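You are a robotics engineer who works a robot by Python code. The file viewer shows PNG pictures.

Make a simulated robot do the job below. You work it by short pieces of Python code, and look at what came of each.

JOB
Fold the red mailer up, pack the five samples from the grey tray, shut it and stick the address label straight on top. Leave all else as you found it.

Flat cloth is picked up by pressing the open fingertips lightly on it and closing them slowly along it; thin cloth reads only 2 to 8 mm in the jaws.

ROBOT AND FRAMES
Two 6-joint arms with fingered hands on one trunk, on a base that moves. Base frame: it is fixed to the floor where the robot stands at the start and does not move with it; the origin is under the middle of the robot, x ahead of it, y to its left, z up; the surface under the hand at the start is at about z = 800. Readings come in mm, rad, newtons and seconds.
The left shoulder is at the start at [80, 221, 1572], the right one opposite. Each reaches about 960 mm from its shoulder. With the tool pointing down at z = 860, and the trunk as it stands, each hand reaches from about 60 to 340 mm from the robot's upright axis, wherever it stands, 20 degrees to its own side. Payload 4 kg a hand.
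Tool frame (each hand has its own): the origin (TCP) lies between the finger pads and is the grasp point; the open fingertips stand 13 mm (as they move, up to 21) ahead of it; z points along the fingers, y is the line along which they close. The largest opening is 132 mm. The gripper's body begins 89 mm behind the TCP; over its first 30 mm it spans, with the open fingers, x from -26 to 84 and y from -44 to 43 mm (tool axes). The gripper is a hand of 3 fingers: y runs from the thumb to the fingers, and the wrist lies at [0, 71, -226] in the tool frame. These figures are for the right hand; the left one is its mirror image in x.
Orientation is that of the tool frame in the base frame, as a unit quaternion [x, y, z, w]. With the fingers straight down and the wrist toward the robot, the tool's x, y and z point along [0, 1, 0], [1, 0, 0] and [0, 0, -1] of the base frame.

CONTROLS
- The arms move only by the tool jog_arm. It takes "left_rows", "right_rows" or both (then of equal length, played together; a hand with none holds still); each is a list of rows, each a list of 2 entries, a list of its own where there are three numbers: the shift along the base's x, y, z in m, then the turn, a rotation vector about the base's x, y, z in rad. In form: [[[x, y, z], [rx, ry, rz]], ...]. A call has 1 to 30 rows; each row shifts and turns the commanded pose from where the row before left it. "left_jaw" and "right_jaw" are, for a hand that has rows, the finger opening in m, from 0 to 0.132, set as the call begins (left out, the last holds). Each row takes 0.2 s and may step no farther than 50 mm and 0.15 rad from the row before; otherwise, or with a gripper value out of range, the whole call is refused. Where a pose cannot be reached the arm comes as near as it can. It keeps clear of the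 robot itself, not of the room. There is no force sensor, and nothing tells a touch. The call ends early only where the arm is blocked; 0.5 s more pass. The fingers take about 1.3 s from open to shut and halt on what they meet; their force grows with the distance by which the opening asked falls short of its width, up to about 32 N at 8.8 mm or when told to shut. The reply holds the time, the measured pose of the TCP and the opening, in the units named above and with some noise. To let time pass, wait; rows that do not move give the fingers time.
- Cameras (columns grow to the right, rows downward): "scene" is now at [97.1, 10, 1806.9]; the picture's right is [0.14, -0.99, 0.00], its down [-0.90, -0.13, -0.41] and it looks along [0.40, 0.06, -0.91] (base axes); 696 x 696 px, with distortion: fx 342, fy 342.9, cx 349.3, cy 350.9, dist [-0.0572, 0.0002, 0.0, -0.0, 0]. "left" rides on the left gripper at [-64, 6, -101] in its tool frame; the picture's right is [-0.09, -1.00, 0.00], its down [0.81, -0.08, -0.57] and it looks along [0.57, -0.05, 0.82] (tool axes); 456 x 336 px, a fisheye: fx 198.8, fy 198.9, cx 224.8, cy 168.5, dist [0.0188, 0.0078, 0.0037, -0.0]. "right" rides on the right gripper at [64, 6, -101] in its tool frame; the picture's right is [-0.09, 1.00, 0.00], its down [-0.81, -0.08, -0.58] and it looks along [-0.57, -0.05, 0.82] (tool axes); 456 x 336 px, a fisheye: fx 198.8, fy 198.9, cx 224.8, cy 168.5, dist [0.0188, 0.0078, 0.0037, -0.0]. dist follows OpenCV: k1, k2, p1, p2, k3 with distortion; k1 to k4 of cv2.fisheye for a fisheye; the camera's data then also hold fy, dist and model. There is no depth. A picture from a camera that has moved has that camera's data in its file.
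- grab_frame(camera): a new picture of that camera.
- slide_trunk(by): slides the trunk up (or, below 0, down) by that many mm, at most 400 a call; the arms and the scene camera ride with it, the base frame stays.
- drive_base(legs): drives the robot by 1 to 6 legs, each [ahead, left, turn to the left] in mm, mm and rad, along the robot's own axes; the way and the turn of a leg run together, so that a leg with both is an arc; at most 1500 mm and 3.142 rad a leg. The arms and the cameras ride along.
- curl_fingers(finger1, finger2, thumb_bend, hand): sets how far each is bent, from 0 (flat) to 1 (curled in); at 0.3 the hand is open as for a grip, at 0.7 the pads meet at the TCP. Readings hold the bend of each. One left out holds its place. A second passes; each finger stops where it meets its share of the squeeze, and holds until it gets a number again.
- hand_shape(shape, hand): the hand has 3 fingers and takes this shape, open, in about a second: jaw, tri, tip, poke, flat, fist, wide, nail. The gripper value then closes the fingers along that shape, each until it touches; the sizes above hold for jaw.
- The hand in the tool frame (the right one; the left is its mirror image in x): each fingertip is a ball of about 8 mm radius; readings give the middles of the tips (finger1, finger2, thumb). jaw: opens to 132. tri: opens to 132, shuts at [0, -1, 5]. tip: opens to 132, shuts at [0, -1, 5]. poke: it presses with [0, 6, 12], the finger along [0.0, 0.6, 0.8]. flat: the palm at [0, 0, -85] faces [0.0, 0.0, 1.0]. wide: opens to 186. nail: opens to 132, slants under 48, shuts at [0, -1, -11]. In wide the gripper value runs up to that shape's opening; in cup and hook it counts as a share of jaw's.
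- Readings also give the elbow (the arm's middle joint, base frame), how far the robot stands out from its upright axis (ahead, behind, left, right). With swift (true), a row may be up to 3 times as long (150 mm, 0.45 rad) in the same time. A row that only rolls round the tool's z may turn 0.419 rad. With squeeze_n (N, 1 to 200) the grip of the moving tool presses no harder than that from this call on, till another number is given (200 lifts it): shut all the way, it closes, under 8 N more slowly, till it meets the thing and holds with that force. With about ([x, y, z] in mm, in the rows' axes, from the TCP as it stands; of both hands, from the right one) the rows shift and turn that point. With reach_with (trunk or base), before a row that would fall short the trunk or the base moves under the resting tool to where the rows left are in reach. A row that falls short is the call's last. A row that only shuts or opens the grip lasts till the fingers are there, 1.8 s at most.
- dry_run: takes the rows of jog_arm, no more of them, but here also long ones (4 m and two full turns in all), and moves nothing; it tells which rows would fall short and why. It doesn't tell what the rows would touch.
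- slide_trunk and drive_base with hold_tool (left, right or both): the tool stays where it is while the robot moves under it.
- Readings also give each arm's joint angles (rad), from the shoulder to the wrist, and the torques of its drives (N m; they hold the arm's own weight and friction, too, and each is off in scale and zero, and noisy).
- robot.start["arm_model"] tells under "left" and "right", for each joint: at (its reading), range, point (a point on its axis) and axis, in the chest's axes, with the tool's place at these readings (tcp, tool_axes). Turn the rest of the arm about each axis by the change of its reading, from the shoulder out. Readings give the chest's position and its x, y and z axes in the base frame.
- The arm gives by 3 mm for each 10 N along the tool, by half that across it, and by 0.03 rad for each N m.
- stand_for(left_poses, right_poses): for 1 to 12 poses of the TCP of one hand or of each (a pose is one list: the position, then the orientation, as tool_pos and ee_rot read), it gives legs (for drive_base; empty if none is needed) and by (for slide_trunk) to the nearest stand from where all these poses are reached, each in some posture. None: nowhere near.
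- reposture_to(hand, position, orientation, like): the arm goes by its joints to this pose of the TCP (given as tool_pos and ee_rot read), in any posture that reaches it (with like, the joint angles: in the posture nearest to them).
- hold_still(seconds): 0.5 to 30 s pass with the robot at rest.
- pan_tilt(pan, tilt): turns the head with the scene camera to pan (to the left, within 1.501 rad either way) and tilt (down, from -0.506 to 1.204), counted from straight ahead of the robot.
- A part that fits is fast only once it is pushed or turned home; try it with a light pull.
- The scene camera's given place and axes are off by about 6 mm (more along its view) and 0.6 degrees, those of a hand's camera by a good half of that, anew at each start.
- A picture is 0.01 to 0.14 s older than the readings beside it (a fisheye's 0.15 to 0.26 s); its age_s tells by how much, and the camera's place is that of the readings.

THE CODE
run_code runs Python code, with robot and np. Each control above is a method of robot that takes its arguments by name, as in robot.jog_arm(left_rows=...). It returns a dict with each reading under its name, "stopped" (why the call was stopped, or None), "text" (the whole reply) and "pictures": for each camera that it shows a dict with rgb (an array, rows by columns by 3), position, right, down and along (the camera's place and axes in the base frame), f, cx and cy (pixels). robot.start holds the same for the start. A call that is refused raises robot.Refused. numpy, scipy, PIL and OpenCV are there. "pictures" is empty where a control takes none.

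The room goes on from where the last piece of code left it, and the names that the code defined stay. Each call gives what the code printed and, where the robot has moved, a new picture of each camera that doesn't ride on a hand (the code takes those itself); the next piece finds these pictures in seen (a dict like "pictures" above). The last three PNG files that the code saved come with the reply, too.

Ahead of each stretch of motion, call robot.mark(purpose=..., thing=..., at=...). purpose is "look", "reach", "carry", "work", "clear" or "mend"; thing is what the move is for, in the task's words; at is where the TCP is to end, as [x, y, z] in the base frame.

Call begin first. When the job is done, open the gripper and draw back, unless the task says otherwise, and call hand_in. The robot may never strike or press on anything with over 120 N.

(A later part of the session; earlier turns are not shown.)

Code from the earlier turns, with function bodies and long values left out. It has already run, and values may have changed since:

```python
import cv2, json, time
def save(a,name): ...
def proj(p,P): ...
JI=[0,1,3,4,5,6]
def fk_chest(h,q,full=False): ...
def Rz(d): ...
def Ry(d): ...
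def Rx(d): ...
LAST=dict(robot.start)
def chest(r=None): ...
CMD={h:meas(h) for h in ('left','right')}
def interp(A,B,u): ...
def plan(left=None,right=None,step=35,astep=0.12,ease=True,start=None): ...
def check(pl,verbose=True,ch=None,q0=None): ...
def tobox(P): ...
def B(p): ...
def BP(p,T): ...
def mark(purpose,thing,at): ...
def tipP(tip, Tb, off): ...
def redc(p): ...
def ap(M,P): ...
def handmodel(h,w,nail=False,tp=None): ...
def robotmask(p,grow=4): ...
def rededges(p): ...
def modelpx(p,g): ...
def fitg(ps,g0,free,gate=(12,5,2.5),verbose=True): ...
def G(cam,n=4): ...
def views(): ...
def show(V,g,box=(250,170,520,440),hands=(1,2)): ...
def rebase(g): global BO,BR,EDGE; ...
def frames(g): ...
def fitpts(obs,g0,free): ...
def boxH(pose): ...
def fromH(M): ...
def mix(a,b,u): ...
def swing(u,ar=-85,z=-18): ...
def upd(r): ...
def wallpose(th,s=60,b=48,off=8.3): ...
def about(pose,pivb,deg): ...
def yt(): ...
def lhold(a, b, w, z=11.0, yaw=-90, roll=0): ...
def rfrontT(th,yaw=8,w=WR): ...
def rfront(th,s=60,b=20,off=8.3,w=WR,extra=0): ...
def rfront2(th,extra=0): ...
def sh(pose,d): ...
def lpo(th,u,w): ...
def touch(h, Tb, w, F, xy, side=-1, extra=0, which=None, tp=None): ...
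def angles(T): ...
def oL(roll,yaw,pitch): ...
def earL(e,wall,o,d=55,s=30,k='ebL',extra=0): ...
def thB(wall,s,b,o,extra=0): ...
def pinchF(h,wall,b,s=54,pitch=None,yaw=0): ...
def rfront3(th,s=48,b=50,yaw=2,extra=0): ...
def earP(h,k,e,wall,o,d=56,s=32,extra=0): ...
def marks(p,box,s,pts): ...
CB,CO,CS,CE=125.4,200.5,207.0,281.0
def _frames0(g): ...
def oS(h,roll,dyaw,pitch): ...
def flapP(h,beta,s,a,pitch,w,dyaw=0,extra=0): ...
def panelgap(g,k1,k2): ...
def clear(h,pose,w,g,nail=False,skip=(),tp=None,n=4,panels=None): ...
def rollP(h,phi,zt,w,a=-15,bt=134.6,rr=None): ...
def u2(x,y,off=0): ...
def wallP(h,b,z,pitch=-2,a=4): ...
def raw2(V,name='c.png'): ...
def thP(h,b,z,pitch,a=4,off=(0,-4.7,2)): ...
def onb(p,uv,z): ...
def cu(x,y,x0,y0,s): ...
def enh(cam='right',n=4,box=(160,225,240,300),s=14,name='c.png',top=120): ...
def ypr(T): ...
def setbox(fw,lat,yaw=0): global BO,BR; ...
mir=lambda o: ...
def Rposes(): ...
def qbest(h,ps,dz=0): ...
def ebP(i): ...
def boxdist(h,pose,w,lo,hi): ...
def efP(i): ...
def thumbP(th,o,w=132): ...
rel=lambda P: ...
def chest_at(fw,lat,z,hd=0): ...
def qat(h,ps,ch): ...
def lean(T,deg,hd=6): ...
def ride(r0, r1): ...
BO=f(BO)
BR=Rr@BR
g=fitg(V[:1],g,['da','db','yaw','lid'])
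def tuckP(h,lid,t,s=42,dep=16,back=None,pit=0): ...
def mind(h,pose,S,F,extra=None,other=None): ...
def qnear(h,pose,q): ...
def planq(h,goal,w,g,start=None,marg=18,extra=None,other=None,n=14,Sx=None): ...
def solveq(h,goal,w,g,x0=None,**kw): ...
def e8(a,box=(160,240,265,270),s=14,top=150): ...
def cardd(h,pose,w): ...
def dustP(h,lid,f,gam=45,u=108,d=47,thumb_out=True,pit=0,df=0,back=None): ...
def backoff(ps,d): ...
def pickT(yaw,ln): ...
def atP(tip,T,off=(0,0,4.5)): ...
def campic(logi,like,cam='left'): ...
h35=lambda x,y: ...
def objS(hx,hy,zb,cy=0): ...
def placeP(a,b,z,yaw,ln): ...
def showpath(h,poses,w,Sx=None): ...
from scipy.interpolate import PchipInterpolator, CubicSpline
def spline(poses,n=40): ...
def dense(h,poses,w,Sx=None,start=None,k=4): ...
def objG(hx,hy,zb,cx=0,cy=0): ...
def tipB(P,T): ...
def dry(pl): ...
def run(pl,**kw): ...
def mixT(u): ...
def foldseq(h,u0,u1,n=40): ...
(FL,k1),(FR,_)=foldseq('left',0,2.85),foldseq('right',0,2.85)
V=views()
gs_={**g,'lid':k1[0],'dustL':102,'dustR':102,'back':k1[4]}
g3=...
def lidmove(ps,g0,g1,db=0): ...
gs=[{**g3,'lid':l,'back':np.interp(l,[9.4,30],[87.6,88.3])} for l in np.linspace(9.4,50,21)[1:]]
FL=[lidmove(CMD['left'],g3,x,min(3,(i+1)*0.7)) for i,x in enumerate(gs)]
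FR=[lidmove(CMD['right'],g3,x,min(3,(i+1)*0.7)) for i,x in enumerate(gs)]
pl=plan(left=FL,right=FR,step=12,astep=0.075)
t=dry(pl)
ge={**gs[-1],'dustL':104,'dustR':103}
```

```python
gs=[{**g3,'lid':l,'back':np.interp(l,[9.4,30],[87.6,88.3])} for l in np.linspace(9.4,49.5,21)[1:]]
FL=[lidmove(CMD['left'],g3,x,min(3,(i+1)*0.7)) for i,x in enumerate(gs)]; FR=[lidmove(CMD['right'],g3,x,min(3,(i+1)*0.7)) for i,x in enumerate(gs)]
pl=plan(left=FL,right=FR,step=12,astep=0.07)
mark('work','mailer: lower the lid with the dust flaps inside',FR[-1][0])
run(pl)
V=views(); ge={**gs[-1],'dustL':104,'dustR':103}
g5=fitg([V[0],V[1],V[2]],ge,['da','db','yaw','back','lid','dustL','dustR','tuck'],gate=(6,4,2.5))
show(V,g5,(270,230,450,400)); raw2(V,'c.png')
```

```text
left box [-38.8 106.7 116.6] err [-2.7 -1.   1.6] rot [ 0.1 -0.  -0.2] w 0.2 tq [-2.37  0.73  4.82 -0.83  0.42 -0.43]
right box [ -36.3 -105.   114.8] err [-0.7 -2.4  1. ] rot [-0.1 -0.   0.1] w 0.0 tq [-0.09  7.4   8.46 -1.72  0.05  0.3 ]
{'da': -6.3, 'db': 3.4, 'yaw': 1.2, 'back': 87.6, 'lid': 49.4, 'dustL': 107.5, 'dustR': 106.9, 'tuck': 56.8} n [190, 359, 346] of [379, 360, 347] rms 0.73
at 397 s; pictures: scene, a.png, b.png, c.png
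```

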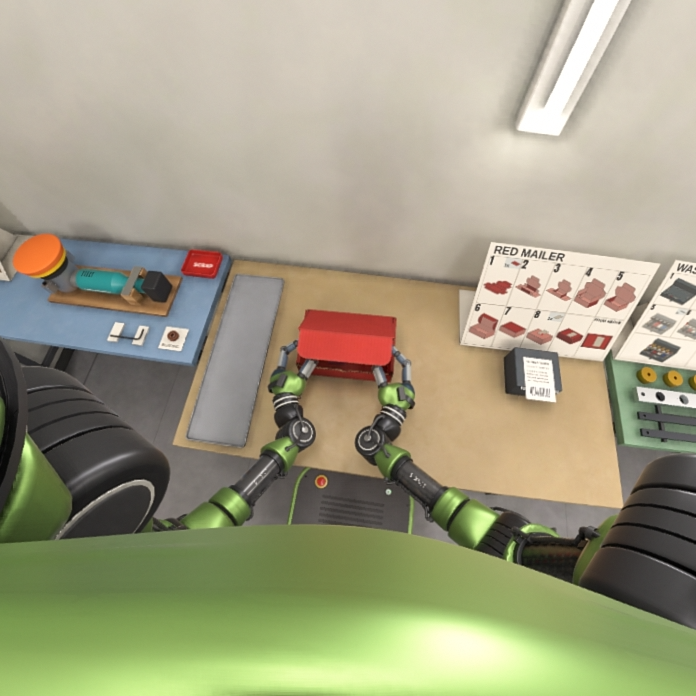

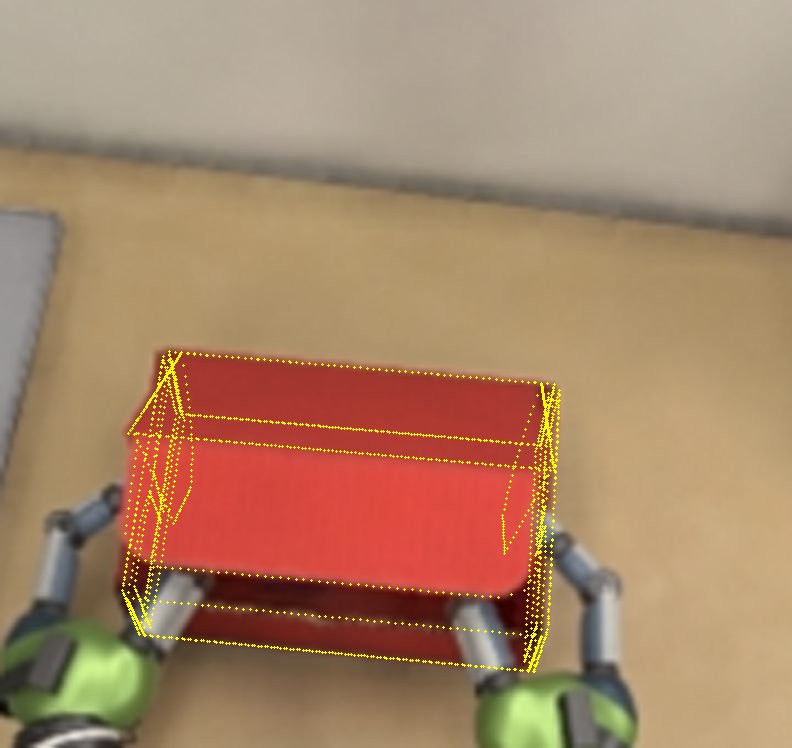

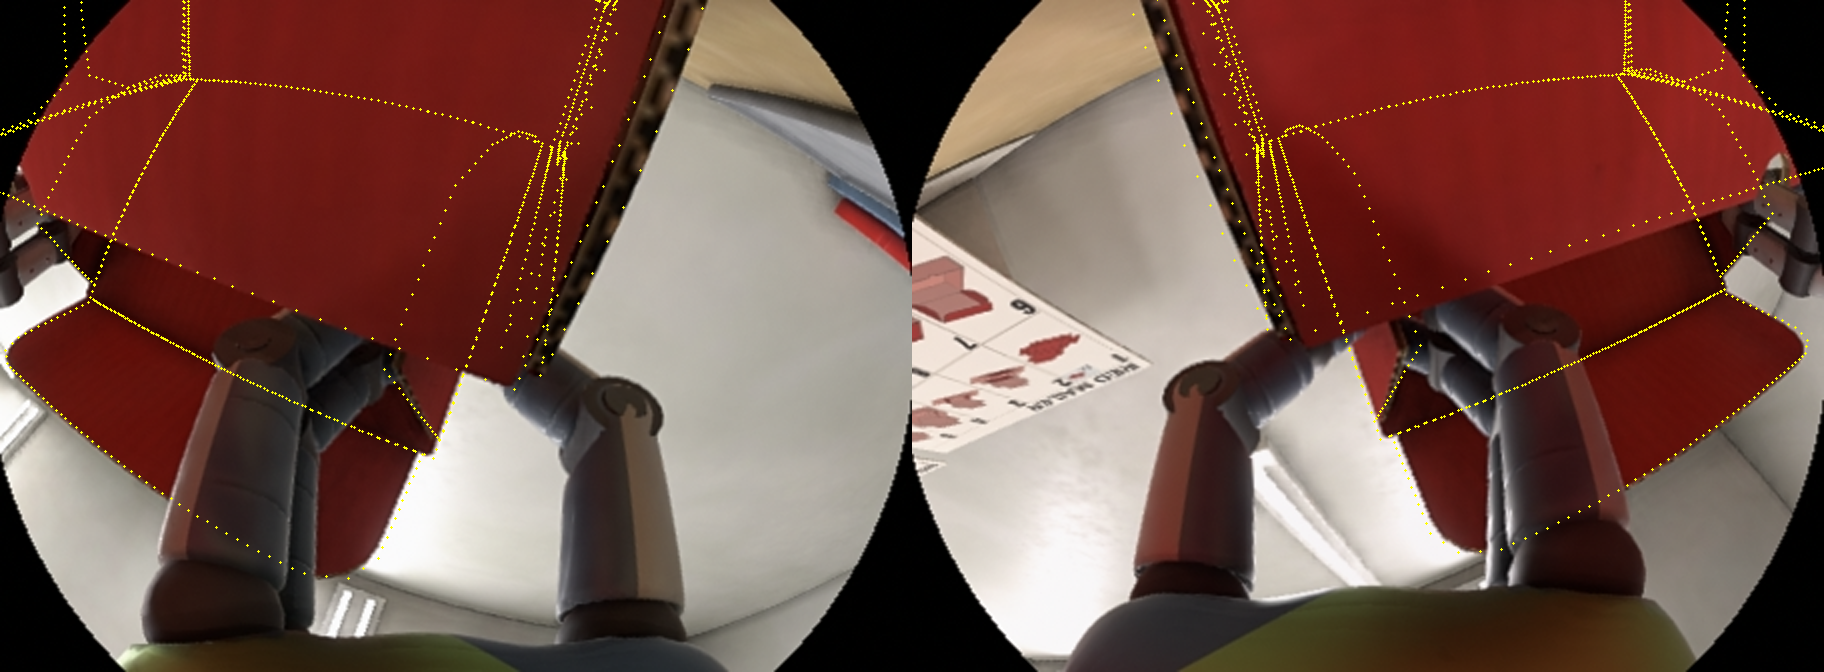

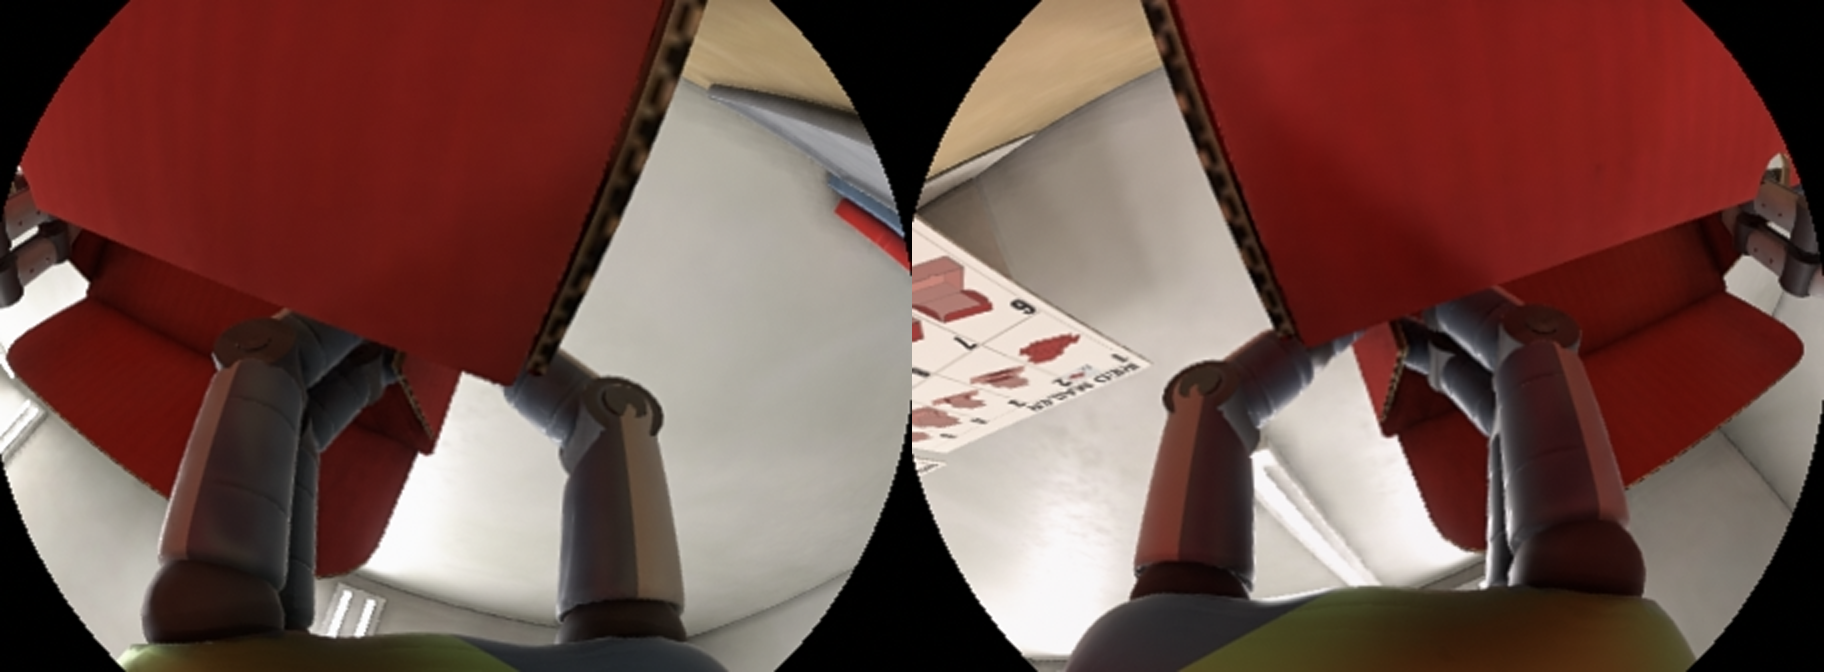

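```python
g5['front']=86.5; g=dict(g5); rebase(g); print(BO,np.degrees(np.arctan2(BR[1,0],BR[0,0])))
def armS(h,q):
    ch=chest(); P,T,pts,axs=fk_chest(h,q,True); pts=pts@ch[1].T+ch[0]; P=ch[1]@P+ch[0]; T=ch[1]@T
    el=pts[2]; wr=P+T@np.array([0,71,-226.])
    return np.array([np.r_[el+(wr-el)*u,r] for u,r in zip(np.linspace(0,1,9),[70,62,55,50,42,40,40,45,58])])
def handS(h,ps,w):
    S,_=handmodel(h,w); return np.c_[S[:,:3]@ps[1].T+ps[0],S[:,3]]
def gapS(A,Bq): return float((np.linalg.norm(A[:,None,:3]-Bq[None,:,:3],axis=-1)-A[:,None,3]-Bq[None,:,3]).min())
def pushP(psi,t,s,b=0,p=25,w=70,over=0,yaw=0,side=0):
    F=frames({'back':g['back'],'lid':psi+90-g['back'],'tuck':t})['tuck']
    c=ap(F,(313.5+s,b,-8+over))
    pr=np.radians(p); z=np.array([np.sin(pr),0,-np.cos(pr)]); y=np.array([-np.cos(pr),0,-np.sin(pr)]); T=Rz(yaw)@np.array([np.cross(y,z),y,z]).T
    return tipP(c,T,(0,8+w/2,5))
def backP(h,b,z=60,lean=-6,out=0,gap=0):
    sb=1 if h=='left' else -1
    T=Ry(-lean)@Rx(-sb*out)@(Rz(0)@pickT(-90,0) if sb>0 else Rz(180)@pickT(-90,0))
    # nearest finger tip touches the back wall
    F=frames({'back':g['back']})['back']; c=ap(F,(80+z,b,-8-gap))
    return tipP(c,T,(-12*sb,8,5))
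for K,Pn in (('left','right'),('right','left')):
    sb=1 if K=='left' else -1
    for out in (0,15,25):
        kp=backP(K,15*sb,out=out); qk=qnear(K,kp,np.array(LAST[K+'_joint angles'])*0+np.array([0,0,0,1.5,-0.5,-1,-1]))
        print(K,'backs',out,qk[JI].round(2),(BR.T@kp[1])[:,2].round(2),clear(K,kp,0,g,n=3))
        for psi,t,s in ((47,56,42),(55,108,33),(73,108,32)):
            pp=pushP(psi,t,s,b=0); qp=qnear(Pn,pp,np.array([0,0,0,1.5,-0.5,-1,-2]))
            print('    ',Pn,qp[JI].round(2),'gap',round(gapS(np.vstack([armS(K,qk),handS(K,kp,0)]),np.vstack([armS(Pn,qp),handS(Pn,pp,70)]))),clear(Pn,pp,70,{**g,'lid':psi+90-g['back'],'tuck':t},n=4)[2:])
```

```text
[640.97 285.07 800.  ] 8.788245564918514
left backs 0 [-0.33  0.58  0.86 -0.62 -1.79 -1.26] [-0.1   0.   -0.99] [('back/f1mid', -0.2), ('lid/f1mid', -0.2), ('dustL/thmid', 46.3)]
     right [-0.93 -0.03  1.99 -0.86 -1.2  -2.26] gap -50 [('dustL/f2tip', 95.6), ('dustR/f1tip', 96.0)]
     right [-0.91 -0.04  1.87 -0.89 -1.1  -2.16] gap -46 [('front/f1tip', 56.6), ('dustL/f2tip', 81.7)]
     right [-0.94 -0.07  1.76 -0.96 -1.03 -2.02] gap -17 [('lid/thtip', 15.5), ('base/f1tip', 80.8)]
left backs 15 [-0.23  0.5   1.02 -0.4  -1.73 -1.35] [-0.1  -0.26 -0.96] [('back/f1tip', 0.0), ('lid/f1mid', 0.4), ('dustL/thmid', 35.0)]
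     right [-0.93 -0.03  1.99 -0.86 -1.2  -2.26] gap -18 [('dustL/f2tip', 95.6), ('dustR/f1tip', 96.0)]
     right [-0.91 -0.04  1.87 -0.89 -1.1  -2.16] gap -21 [('front/f1tip', 56.6), ('dustL/f2tip', 81.7)]
     right [-0.94 -0.07  1.76 -0.96 -1.03 -2.02] gap -6 [('lid/thtip', 15.5), ('base/f1tip', 80.8)]
left backs 25 [-0.16  0.47  1.07 -0.24 -1.69 -1.4 ] [-0.09 -0.42 -0.9 ] [('back/f1tip', 0.0), ('lid/f1mid', 0.8), ('dustL/thprox', 29.7)]
     right [-0.93 -0.03  1.99 -0.86 -1.2  -2.26] gap 1 [('dustL/f2tip', 95.6), ('dustR/f1tip', 96.0)]
     right [-0.91 -0.04  1.87 -0.89 -1.1  -2.16] gap -4 [('front/f1tip', 56.6), ('dustL/f2tip', 81.7)]
     right [-0.94 -0.07  1.76 -0.96 -1.03 -2.02] gap 7 [('lid/thtip', 15.5), ('base/f1tip', 80.8)]
Traceback (most recent call last):
  File "code244", line 23, in <module>
    kp=backP(K,15*sb,out=out); qk=qnear(K,kp,np.array(LAST[K+'_joint angles'])*0+np.array([0,0,0,1.5,-0.5,-1,-1]))
                                  ~~~~~^^^^^^^^^^^^^^^^^^^^^^^^^^^^^^^^^^^^^^^^^^^^^^^^^^^^^^^^^^^^^^^^^^^^^^^^^^^
  File "code179", line 12, in qnear
    return min(so,key=lambda s:np.abs(s-q).sum())
ValueError: min() iterable argument is empty
at 397 s; pictures: none, as the robot has not moved
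```

```python
for K,Pn in (('left','right'),('right','left')):
    sb=1 if K=='left' else -1
    for out,bk,bp,p in ((30,35,-5,25),(40,35,-5,25),(45,30,0,25),(45,40,-10,25),(40,35,-5,32)):
        kp=backP(K,bk*sb,out=out,lean=-10,z=58)
        try: qk=qnear(K,kp,np.array([0,0,0,1.5,-0.5,-1,-1]))
        except ValueError: print(K,out,'far'); continue
        print(K,'backs',out,bk,bp,p,qk[JI].round(2),clear(K,kp,0,g,n=5)[1:])
        o=[]
        for psi,t,s in ((47,56,42),(55,108,33),(73,108,32)):
            pp=pushP(psi,t,s,b=bp*sb,p=p); qp=qnear(Pn,pp,np.array([0,0,0,1.5,-0.5,-1,-2]))
            o.append(round(gapS(np.vstack([armS(K,qk),handS(K,kp,0)]),np.vstack([armS(Pn,qp),handS(Pn,pp,70)]))))
        print('    ',Pn,qp[JI].round(2),'gaps',o)
```

```text
left backs 30 35 -5 25 [-0.08  0.5   0.98 -0.15 -1.68 -1.47] [('lid/f1mid', 1.8), ('dustL/thprox', 15.3), ('ebL/thprox', 18.5), ('stripL/thprox', 21.7)]
     right [-0.93 -0.08  1.77 -0.96 -1.03 -2.03] gaps [17, 15, 27]
left backs 40 35 -5 25 [-0.01  0.49  0.95  0.01 -1.62 -1.52] [('lid/f1mid', 1.9), ('dustL/thprox', 12.9), ('ebL/thprox', 13.9), ('outL/thprox', 18.3)]
     right [-0.93 -0.08  1.77 -0.96 -1.03 -2.03] gaps [33, 30, 41]
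left backs 45 30 0 25 [ 0.02  0.49  0.92  0.09 -1.59 -1.54] [('lid/f1mid', 1.8), ('dustL/cam', 9.4), ('ebL/thprox', 13.6), ('outL/thprox', 17.6)]
     right [-0.94 -0.07  1.76 -0.96 -1.03 -2.02] gaps [33, 30, 41]
left backs 45 40 -10 25 [ 0.04  0.49  0.93  0.09 -1.6  -1.56] [('lid/f1mid', 1.8), ('dustL/cam', 9.7), ('ebL/thprox', 10.7), ('outL/thprox', 14.5)]
     right [-0.92 -0.09  1.78 -0.96 -1.02 -2.03] gaps [46, 44, 54]
left backs 40 35 -5 32 [-0.01  0.49  0.95  0.01 -1.62 -1.52] [('lid/f1mid', 1.9), ('dustL/thprox', 12.9), ('ebL/thprox', 13.9), ('outL/thprox', 18.3)]
     right [-0.98 -0.11  1.76 -1.14 -1.   -1.88] gaps [32, 33, 49]
right backs 30 35 -5 25 [-0.35  0.7   0.63 -0.11 -1.56 -1.26] [('lid/f1mid', 1.8), ('dustR/thprox', 15.3), ('ebR/thprox', 18.5), ('stripR/thprox', 21.7)]
     left [-0.61 -0.33  1.99 -0.85 -0.83 -2.17] gaps [76, 82, 85]
right backs 40 35 -5 25 [-0.29  0.65  0.68  0.04 -1.5  -1.33] [('lid/f1mid', 1.9), ('dustR/thprox', 12.9), ('ebR/thprox', 13.9), ('outR/thprox', 18.3)]
     left [-0.61 -0.33  1.99 -0.85 -0.83 -2.17] gaps [93, 96, 89]
right backs 45 30 0 25 [-0.27  0.65  0.66  0.13 -1.46 -1.36] [('lid/f1mid', 1.8), ('dustR/cam', 9.4), ('ebR/thprox', 13.6), ('outR/thprox', 17.6)]
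     left [-0.63 -0.32  1.99 -0.85 -0.84 -2.16] gaps [94, 94, 87]
right backs 45 40 -10 25 [-0.25  0.64  0.68  0.12 -1.47 -1.37] [('lid/f1mid', 1.8), ('dustR/cam', 9.7), ('ebR/thprox', 10.7), ('outR/thprox', 14.5)]
     left [-0.6  -0.34  2.   -0.84 -0.82 -2.19] gaps [109, 103, 95]
right backs 40 35 -5 32 [-0.29  0.65  0.68  0.04 -1.5  -1.33] [('lid/f1mid', 1.9), ('dustR/thprox', 12.9), ('ebR/thprox', 13.9), ('outR/thprox', 18.3)]
     left [-0.67 -0.38  1.98 -1.08 -0.79 -1.96] gaps [98, 101, 96]
at 397 s; pictures: none, as the robot has not moved
```

```python
mark('clear','mailer: dust flaps',backoff(CMD['right'],45)[0])
run({'left':[CMD['left']],'right':[CMD['right']]},lj=24,rj=24)
V=views()
g6=fitg([V[0],V[1],V[2]],{**g,'dustL':92,'dustR':92},['da','db','yaw','back','lid','dustL','dustR','tuck'],gate=(6,4,2.5))
show(V,g6,(270,230,450,400)); raw2(V,'c.png')
```

```text
left box [-28.8 103.4 113.9] err [-1.1 -1.4 -1.1] rot [ 0.3  0.2 -0.2] w 24.6 tq [-0.38  0.43  5.28 -0.71 -0.63 -0.01]
right box [ -32.7 -105.1  114.1] err [-1.2  0.3  0.3] rot [-0.1 -0.   0.3] w 24.5 tq [ 0.74  4.53  8.23 -0.86 -0.44  0.21]
{'da': 0.1, 'db': 0.3, 'yaw': 0.7, 'back': 87.8, 'lid': 50.7, 'dustL': 94.6, 'dustR': 94.2, 'tuck': 42.3} n [159, 188, 161] of [530, 309, 298] rms 0.80
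at 399 s; pictures: scene, a.png, b.png, c.png
```

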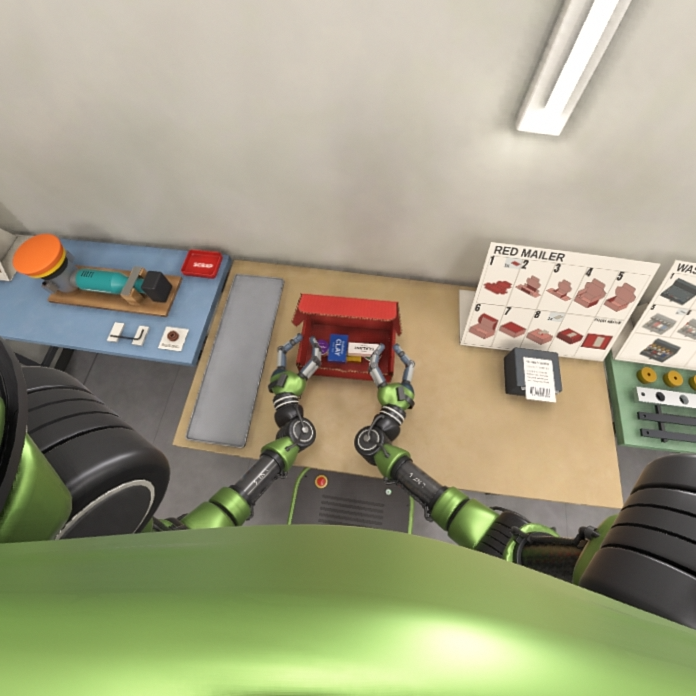

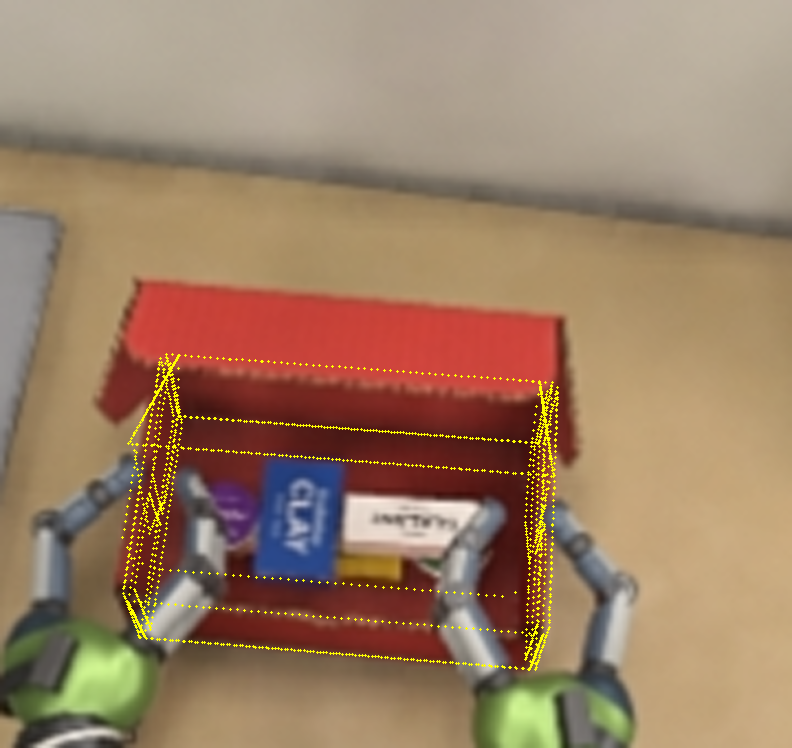

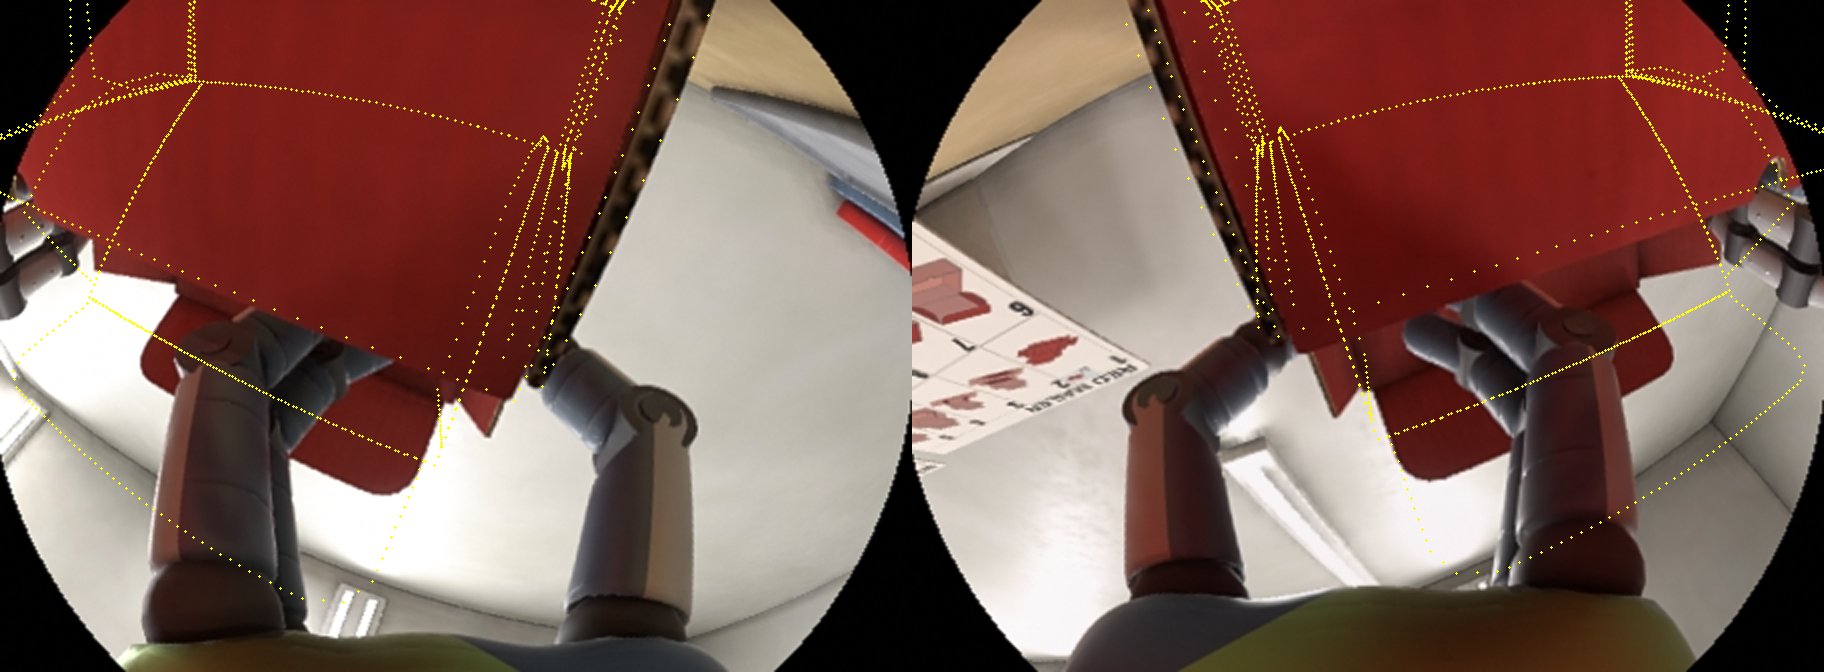

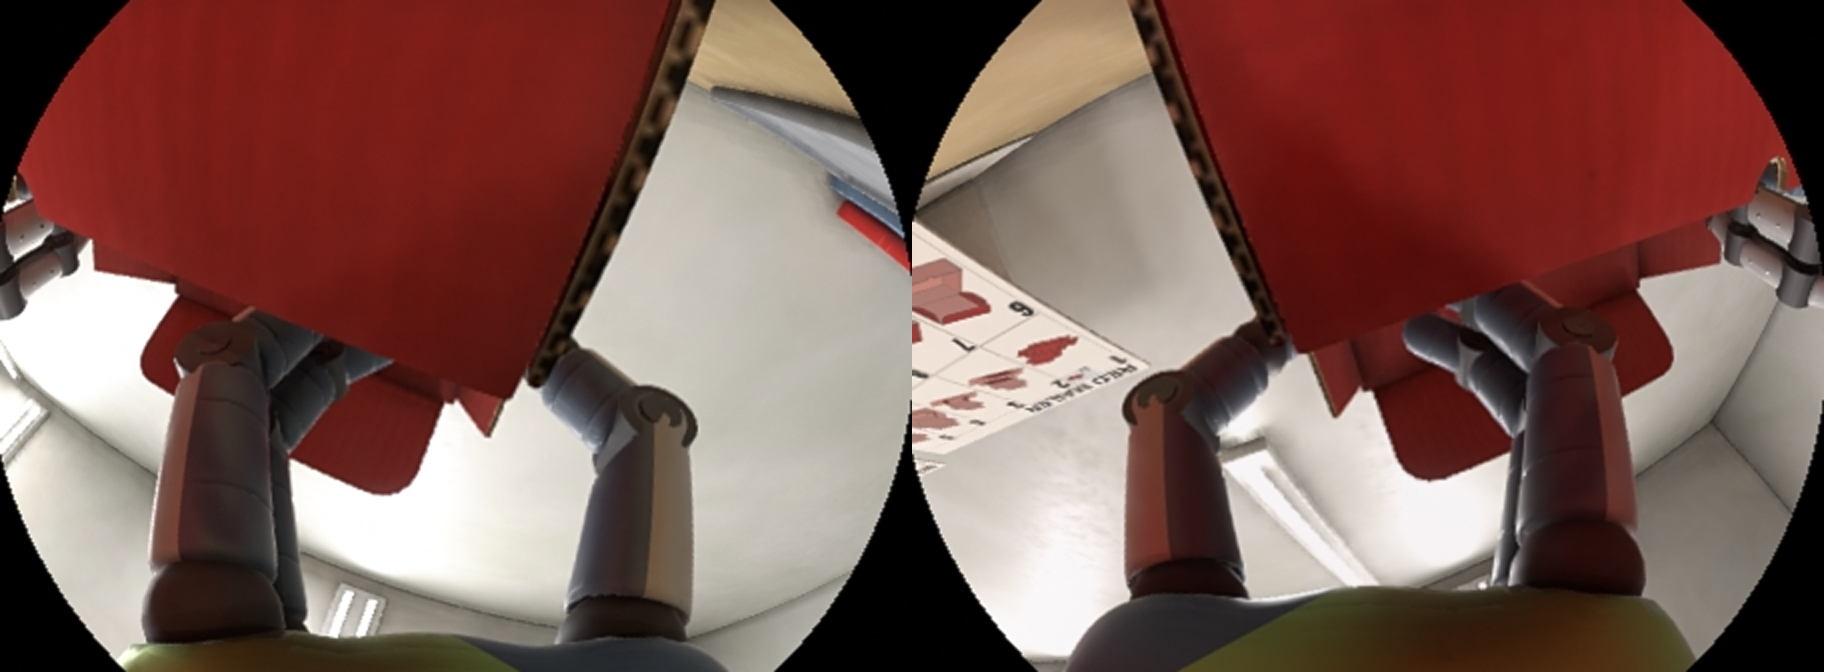

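```python
best=None
for l in (17,21,25):
    for f in (65,75):
        x=fitg([V[0],V[1],V[2]],{**g,'lid':l,'dustL':f,'dustR':f,'tuck':56},['da','db','back','lid','dustL','dustR','tuck'],gate=(6,4,2.5))
        if l==21 and f==75: g6=x
show(V,g6,(270,230,450,400))
# side picture of the instruction card
save(cv2.resize(V[0]['rgb'][235:365,455:665],None,fx=7,fy=7,interpolation=cv2.INTER_CUBIC),'c.png')
```

```text
{'da': -0.0, 'db': -0.4, 'back': 85.2, 'lid': 22.6, 'dustL': 74.2, 'dustR': 78.9, 'tuck': 54.4} n [241, 309, 298] of [530, 309, 298] rms 0.64
{'da': -0.0, 'db': -0.4, 'back': 85.0, 'lid': 22.8, 'dustL': 74.2, 'dustR': 78.8, 'tuck': 54.1} n [241, 309, 298] of [530, 309, 298] rms 0.64
{'da': 0.0, 'db': -0.4, 'back': 86.5, 'lid': 20.7, 'dustL': 73.4, 'dustR': 68.4, 'tuck': 58.5} n [241, 309, 275] of [530, 309, 298] rms 0.68
{'da': 0.0, 'db': -0.4, 'back': 86.2, 'lid': 21.2, 'dustL': 74.3, 'dustR': 78.8, 'tuck': 57.0} n [241, 309, 298] of [530, 309, 298] rms 0.64
{'da': 0.0, 'db': -0.4, 'back': 85.8, 'lid': 21.7, 'dustL': 74.5, 'dustR': 78.4, 'tuck': 56.6} n [241, 309, 297] of [530, 309, 298] rms 0.64
{'da': 0.1, 'db': -0.4, 'back': 86.0, 'lid': 21.4, 'dustL': 74.5, 'dustR': 78.7, 'tuck': 56.5} n [241, 309, 298] of [530, 309, 298] rms 0.64
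at 399 s; pictures: a.png, b.png, c.png
```

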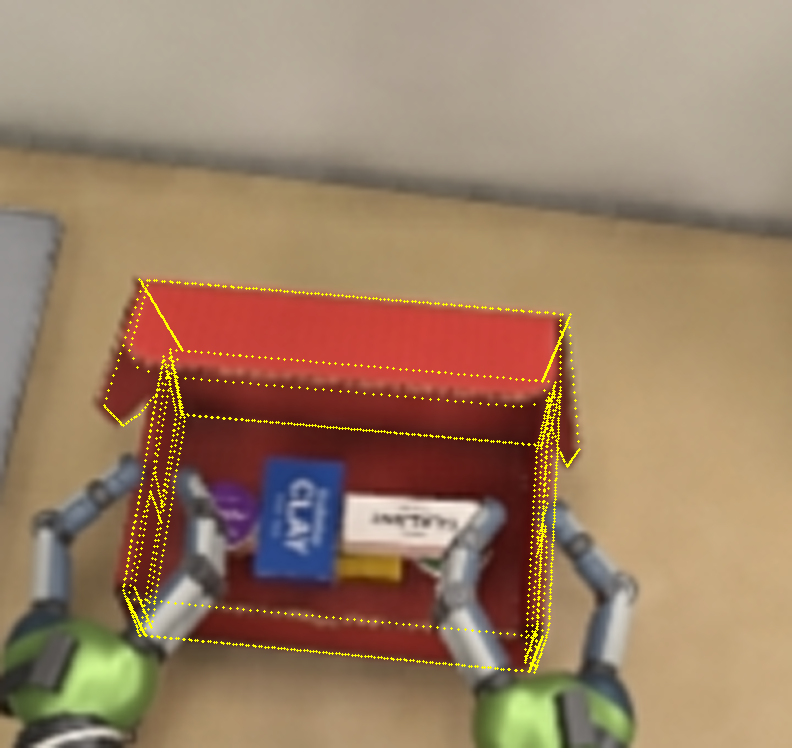

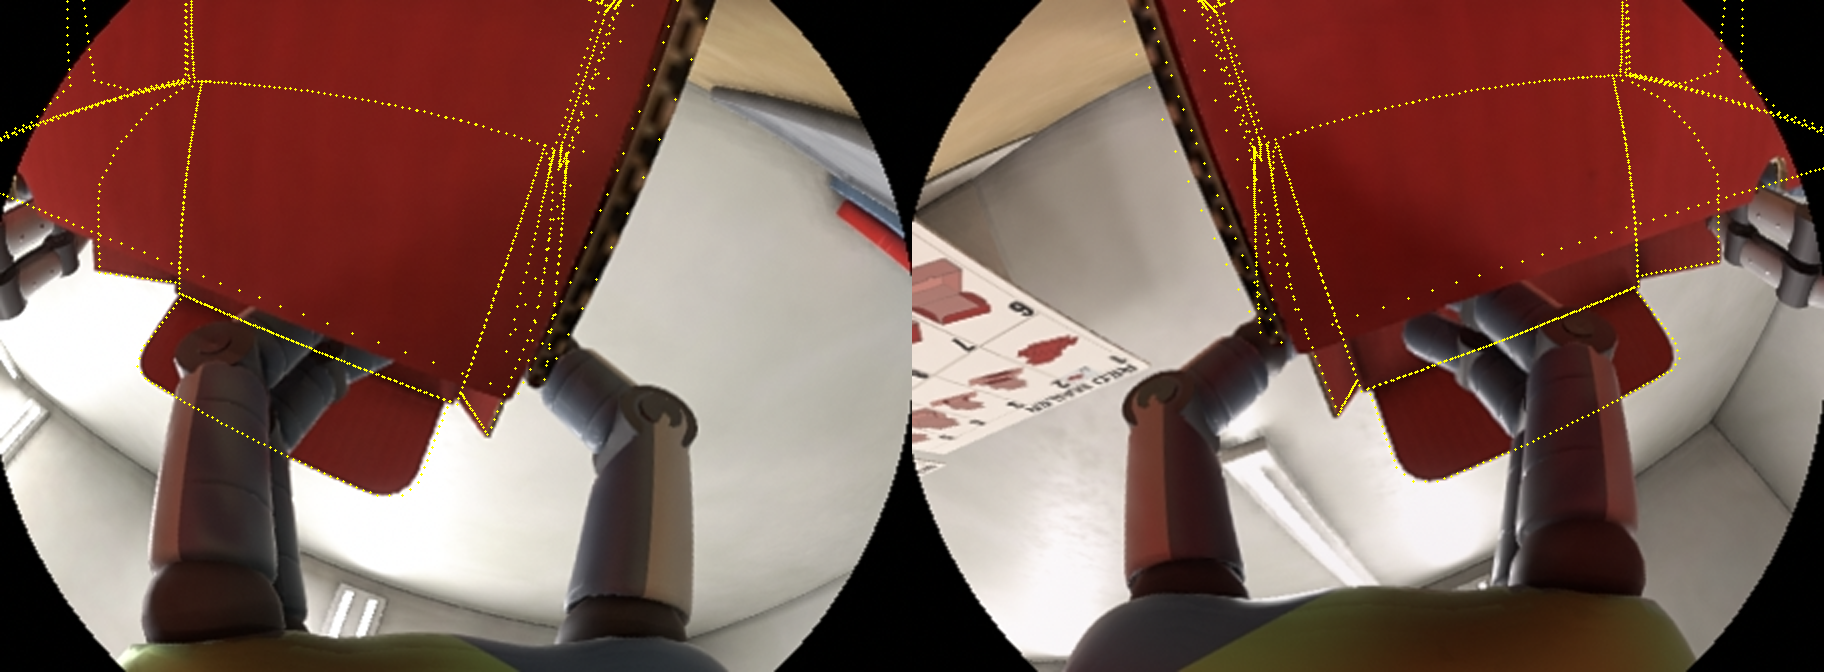

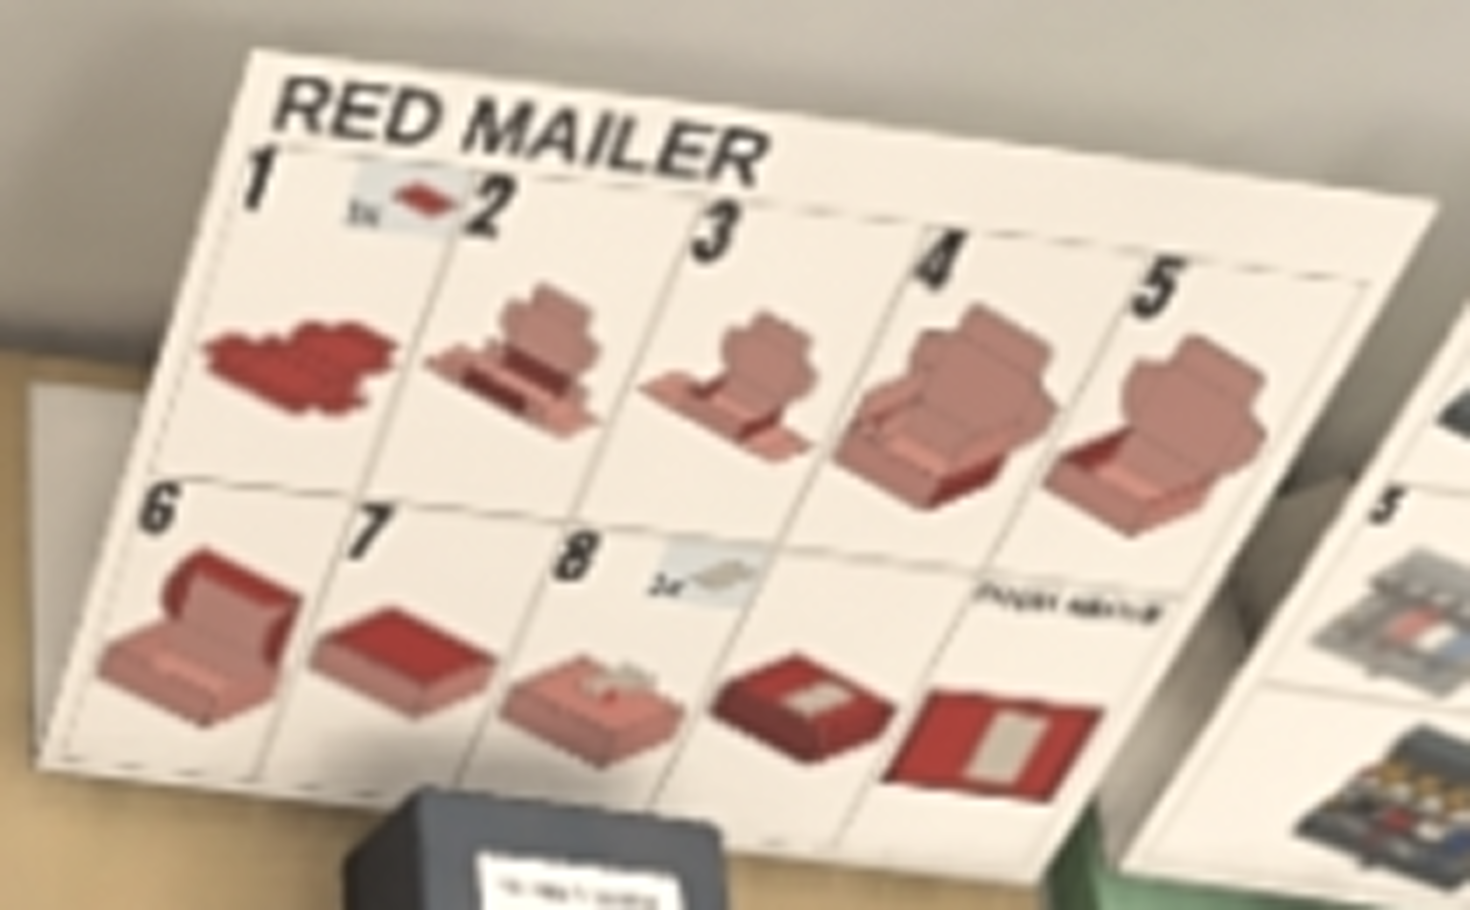

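```python
g.update({k:g6[k] for k in ('back','lid','dustL','dustR','db')}); g['tuck']=56
F=frames(g)
for k,sb in (('dustL',1),('dustR',-1)):
    print(k,[ap(F[k],(156+u,sb*(114+d),z)).round(1) for u,d in ((2,0),(7,14),(22,35)) for z in (0,)])
print([ap(F['stripL'],(77,y,z)).round(1) for y in (200,207) for z in (0,3)],[ap(F['inL'],(77,y,0)).round(1) for y in (207,281)], CB,CO,CS)
PG={}; 
for h,k in (('left','dustL'),('right','dustR')):
    G_=dustP(h,g['lid'],g[k],43,pit=5); PG[h]=(G_,backoff(G_,42))
    print(h,tobox(G_[0]).round(0),tobox(PG[h][1][0]).round(0),qat(h,G_,chest()),qat(h,PG[h][1],chest()))
Wl={h:spline([CMD[h],(B(tobox(CMD[h][0])*[1,1.06,1]+[-8,0,32]),interp(CMD[h],PG[h][1],0.4)[1]),PG[h][1]],20) for h in PG}
pl=plan(left=Wl['left'],right=Wl['right'],step=22,astep=0.11)
for h in PG: dense(h,pl[h],36)
check(pl); print(dry(pl)[:60])
```

```text
dustL [array([ 84.9, 115. ,  79.4]), array([ 70.5, 118.8,  80.1]), array([ 46.8, 124.5,  88.4])]
dustR [array([  84.8, -115.9,   79.3]), array([  70.2, -118.6,   80. ]), array([  46. , -122.7,   88.2])]
[array([ 77. , 125.5,  78.1]), array([ 77. , 125.5,  75.1]), array([ 77. , 118.5,  78.1]), array([ 77. , 118.5,  75.1])] [array([ 77. , 117. ,  76.6]), array([ 77. , 117. ,   2.6])] 125.4 200.5 207.0
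left [  6. 128. 169.] [-28. 139. 190.] [-0.16 -0.48  2.07 -0.97 -0.75 -0.87] [-0.14 -0.58  2.19 -0.94 -0.74 -0.91]
right [   6. -124.  169.] [ -30. -133.  190.] [-0.71 -0.27  1.93 -1.13 -1.25 -0.61] [-0.77 -0.36  2.06 -1.13 -1.32 -0.62]
hand (8.2, 'dustL/thtip', array([-35., 118., 163.])) obj None
hand (14.3, 'front/f1prox', array([ -32., -106.,  115.])) obj None
left 8 rows; q end [-0.14 -0.58  2.19 -0.94 -0.74 -0.91] min [-0.41 -0.6   1.54 -1.92 -0.96 -0.91] max [-0.14 -0.46  2.19 -0.94 -0.7   0.72] maxdq 0.29  
right 8 rows; q end [-0.77 -0.36  2.06 -1.13 -1.32 -0.62] min [-0.94 -0.38  1.39 -1.63 -1.37 -0.62] max [-0.77 -0.24  2.06 -1.13 -1.3   0.57] maxdq 0.19  
every row is in reach
left fingertips at the last pose, as n
at 399 s; pictures: scene
```

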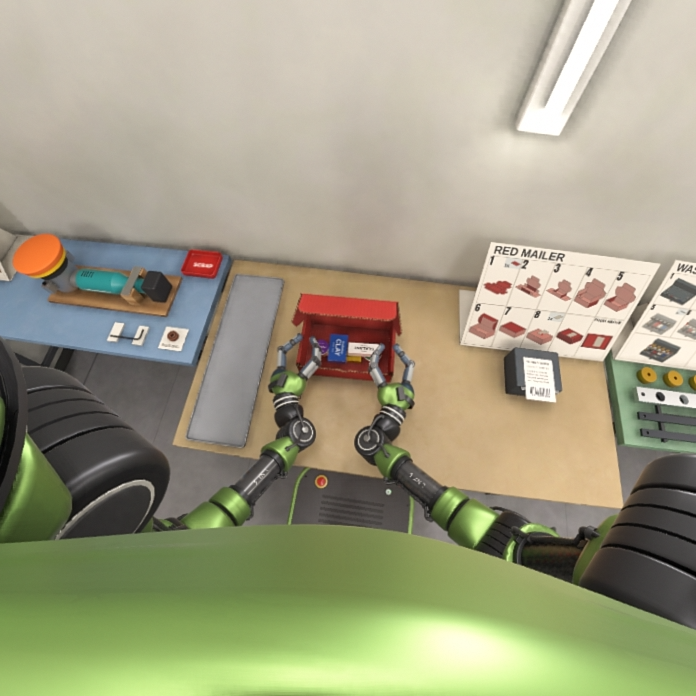

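```python
Wl={h:spline([CMD[h],(B(tobox(CMD[h][0])*[1,1.14,1]+[-12,0,34]),interp(CMD[h],PG[h][1],0.42)[1]),PG[h][1]],20) for h in PG}
pl=plan(left=Wl['left'],right=Wl['right'],step=22,astep=0.11)
for h in PG: dense(h,pl[h],32)
mark('mend','mailer: dust flaps that sprang out',PG['right'][1][0])
run(pl,lj=32,rj=32)
upd(robot.hold_still(seconds=0.5))
V=G('scene'),G('left',8),G('right',8)
g7=fitg([V[0],V[1],V[2]],g,['da','db','yaw','back','lid','dustL','dustR','tuck'],gate=(4,2.5))
raw2(V,'c.png')
ims=[]
for i,sb in ((1,1),(2,-1)):
    u,v=proj(V[i],B((66,118*sb,80))); u=int(u); v=int(v); print(u,v)
    y0=max(v-32,0); ims.append(cv2.resize(V[i]['rgb'][y0:y0+64,u-36:u+36],None,fx=12,fy=12,interpolation=cv2.INTER_CUBIC))
save(np.clip((np.hstack(ims)/255.)**0.7*290,0,255).astype(np.uint8),'z.png')
```

```text
hand (14.7, 'front/f1prox', array([-29., 106., 116.])) obj None
hand (14.2, 'front/f1prox', array([ -32., -106.,  115.])) obj None
left box [-29.5 138.2 190. ] err [-1.5 -0.8 -0.3] rot [ 0.2 -0.1  0.1] w 31.0 tq [ 0.23 -0.96  7.69 -0.54  0.29  0.04]
right box [ -29.7 -134.6  190.3] err [-0.1 -1.4  0.5] rot [0.3 0.1 0.4] w 32.0 tq [ 1.06  2.69  9.25 -0.86  0.23  0.24]
{'da': 1.4, 'db': -0.9, 'yaw': -0.4, 'back': 89.3, 'lid': 17.6, 'dustL': 77.0, 'dustR': 78.8, 'tuck': 57.4} n [216, 464, 488] of [540, 644, 555] rms 0.64
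236 61
213 62
at 402 s; pictures: scene, c.png, z.png
```

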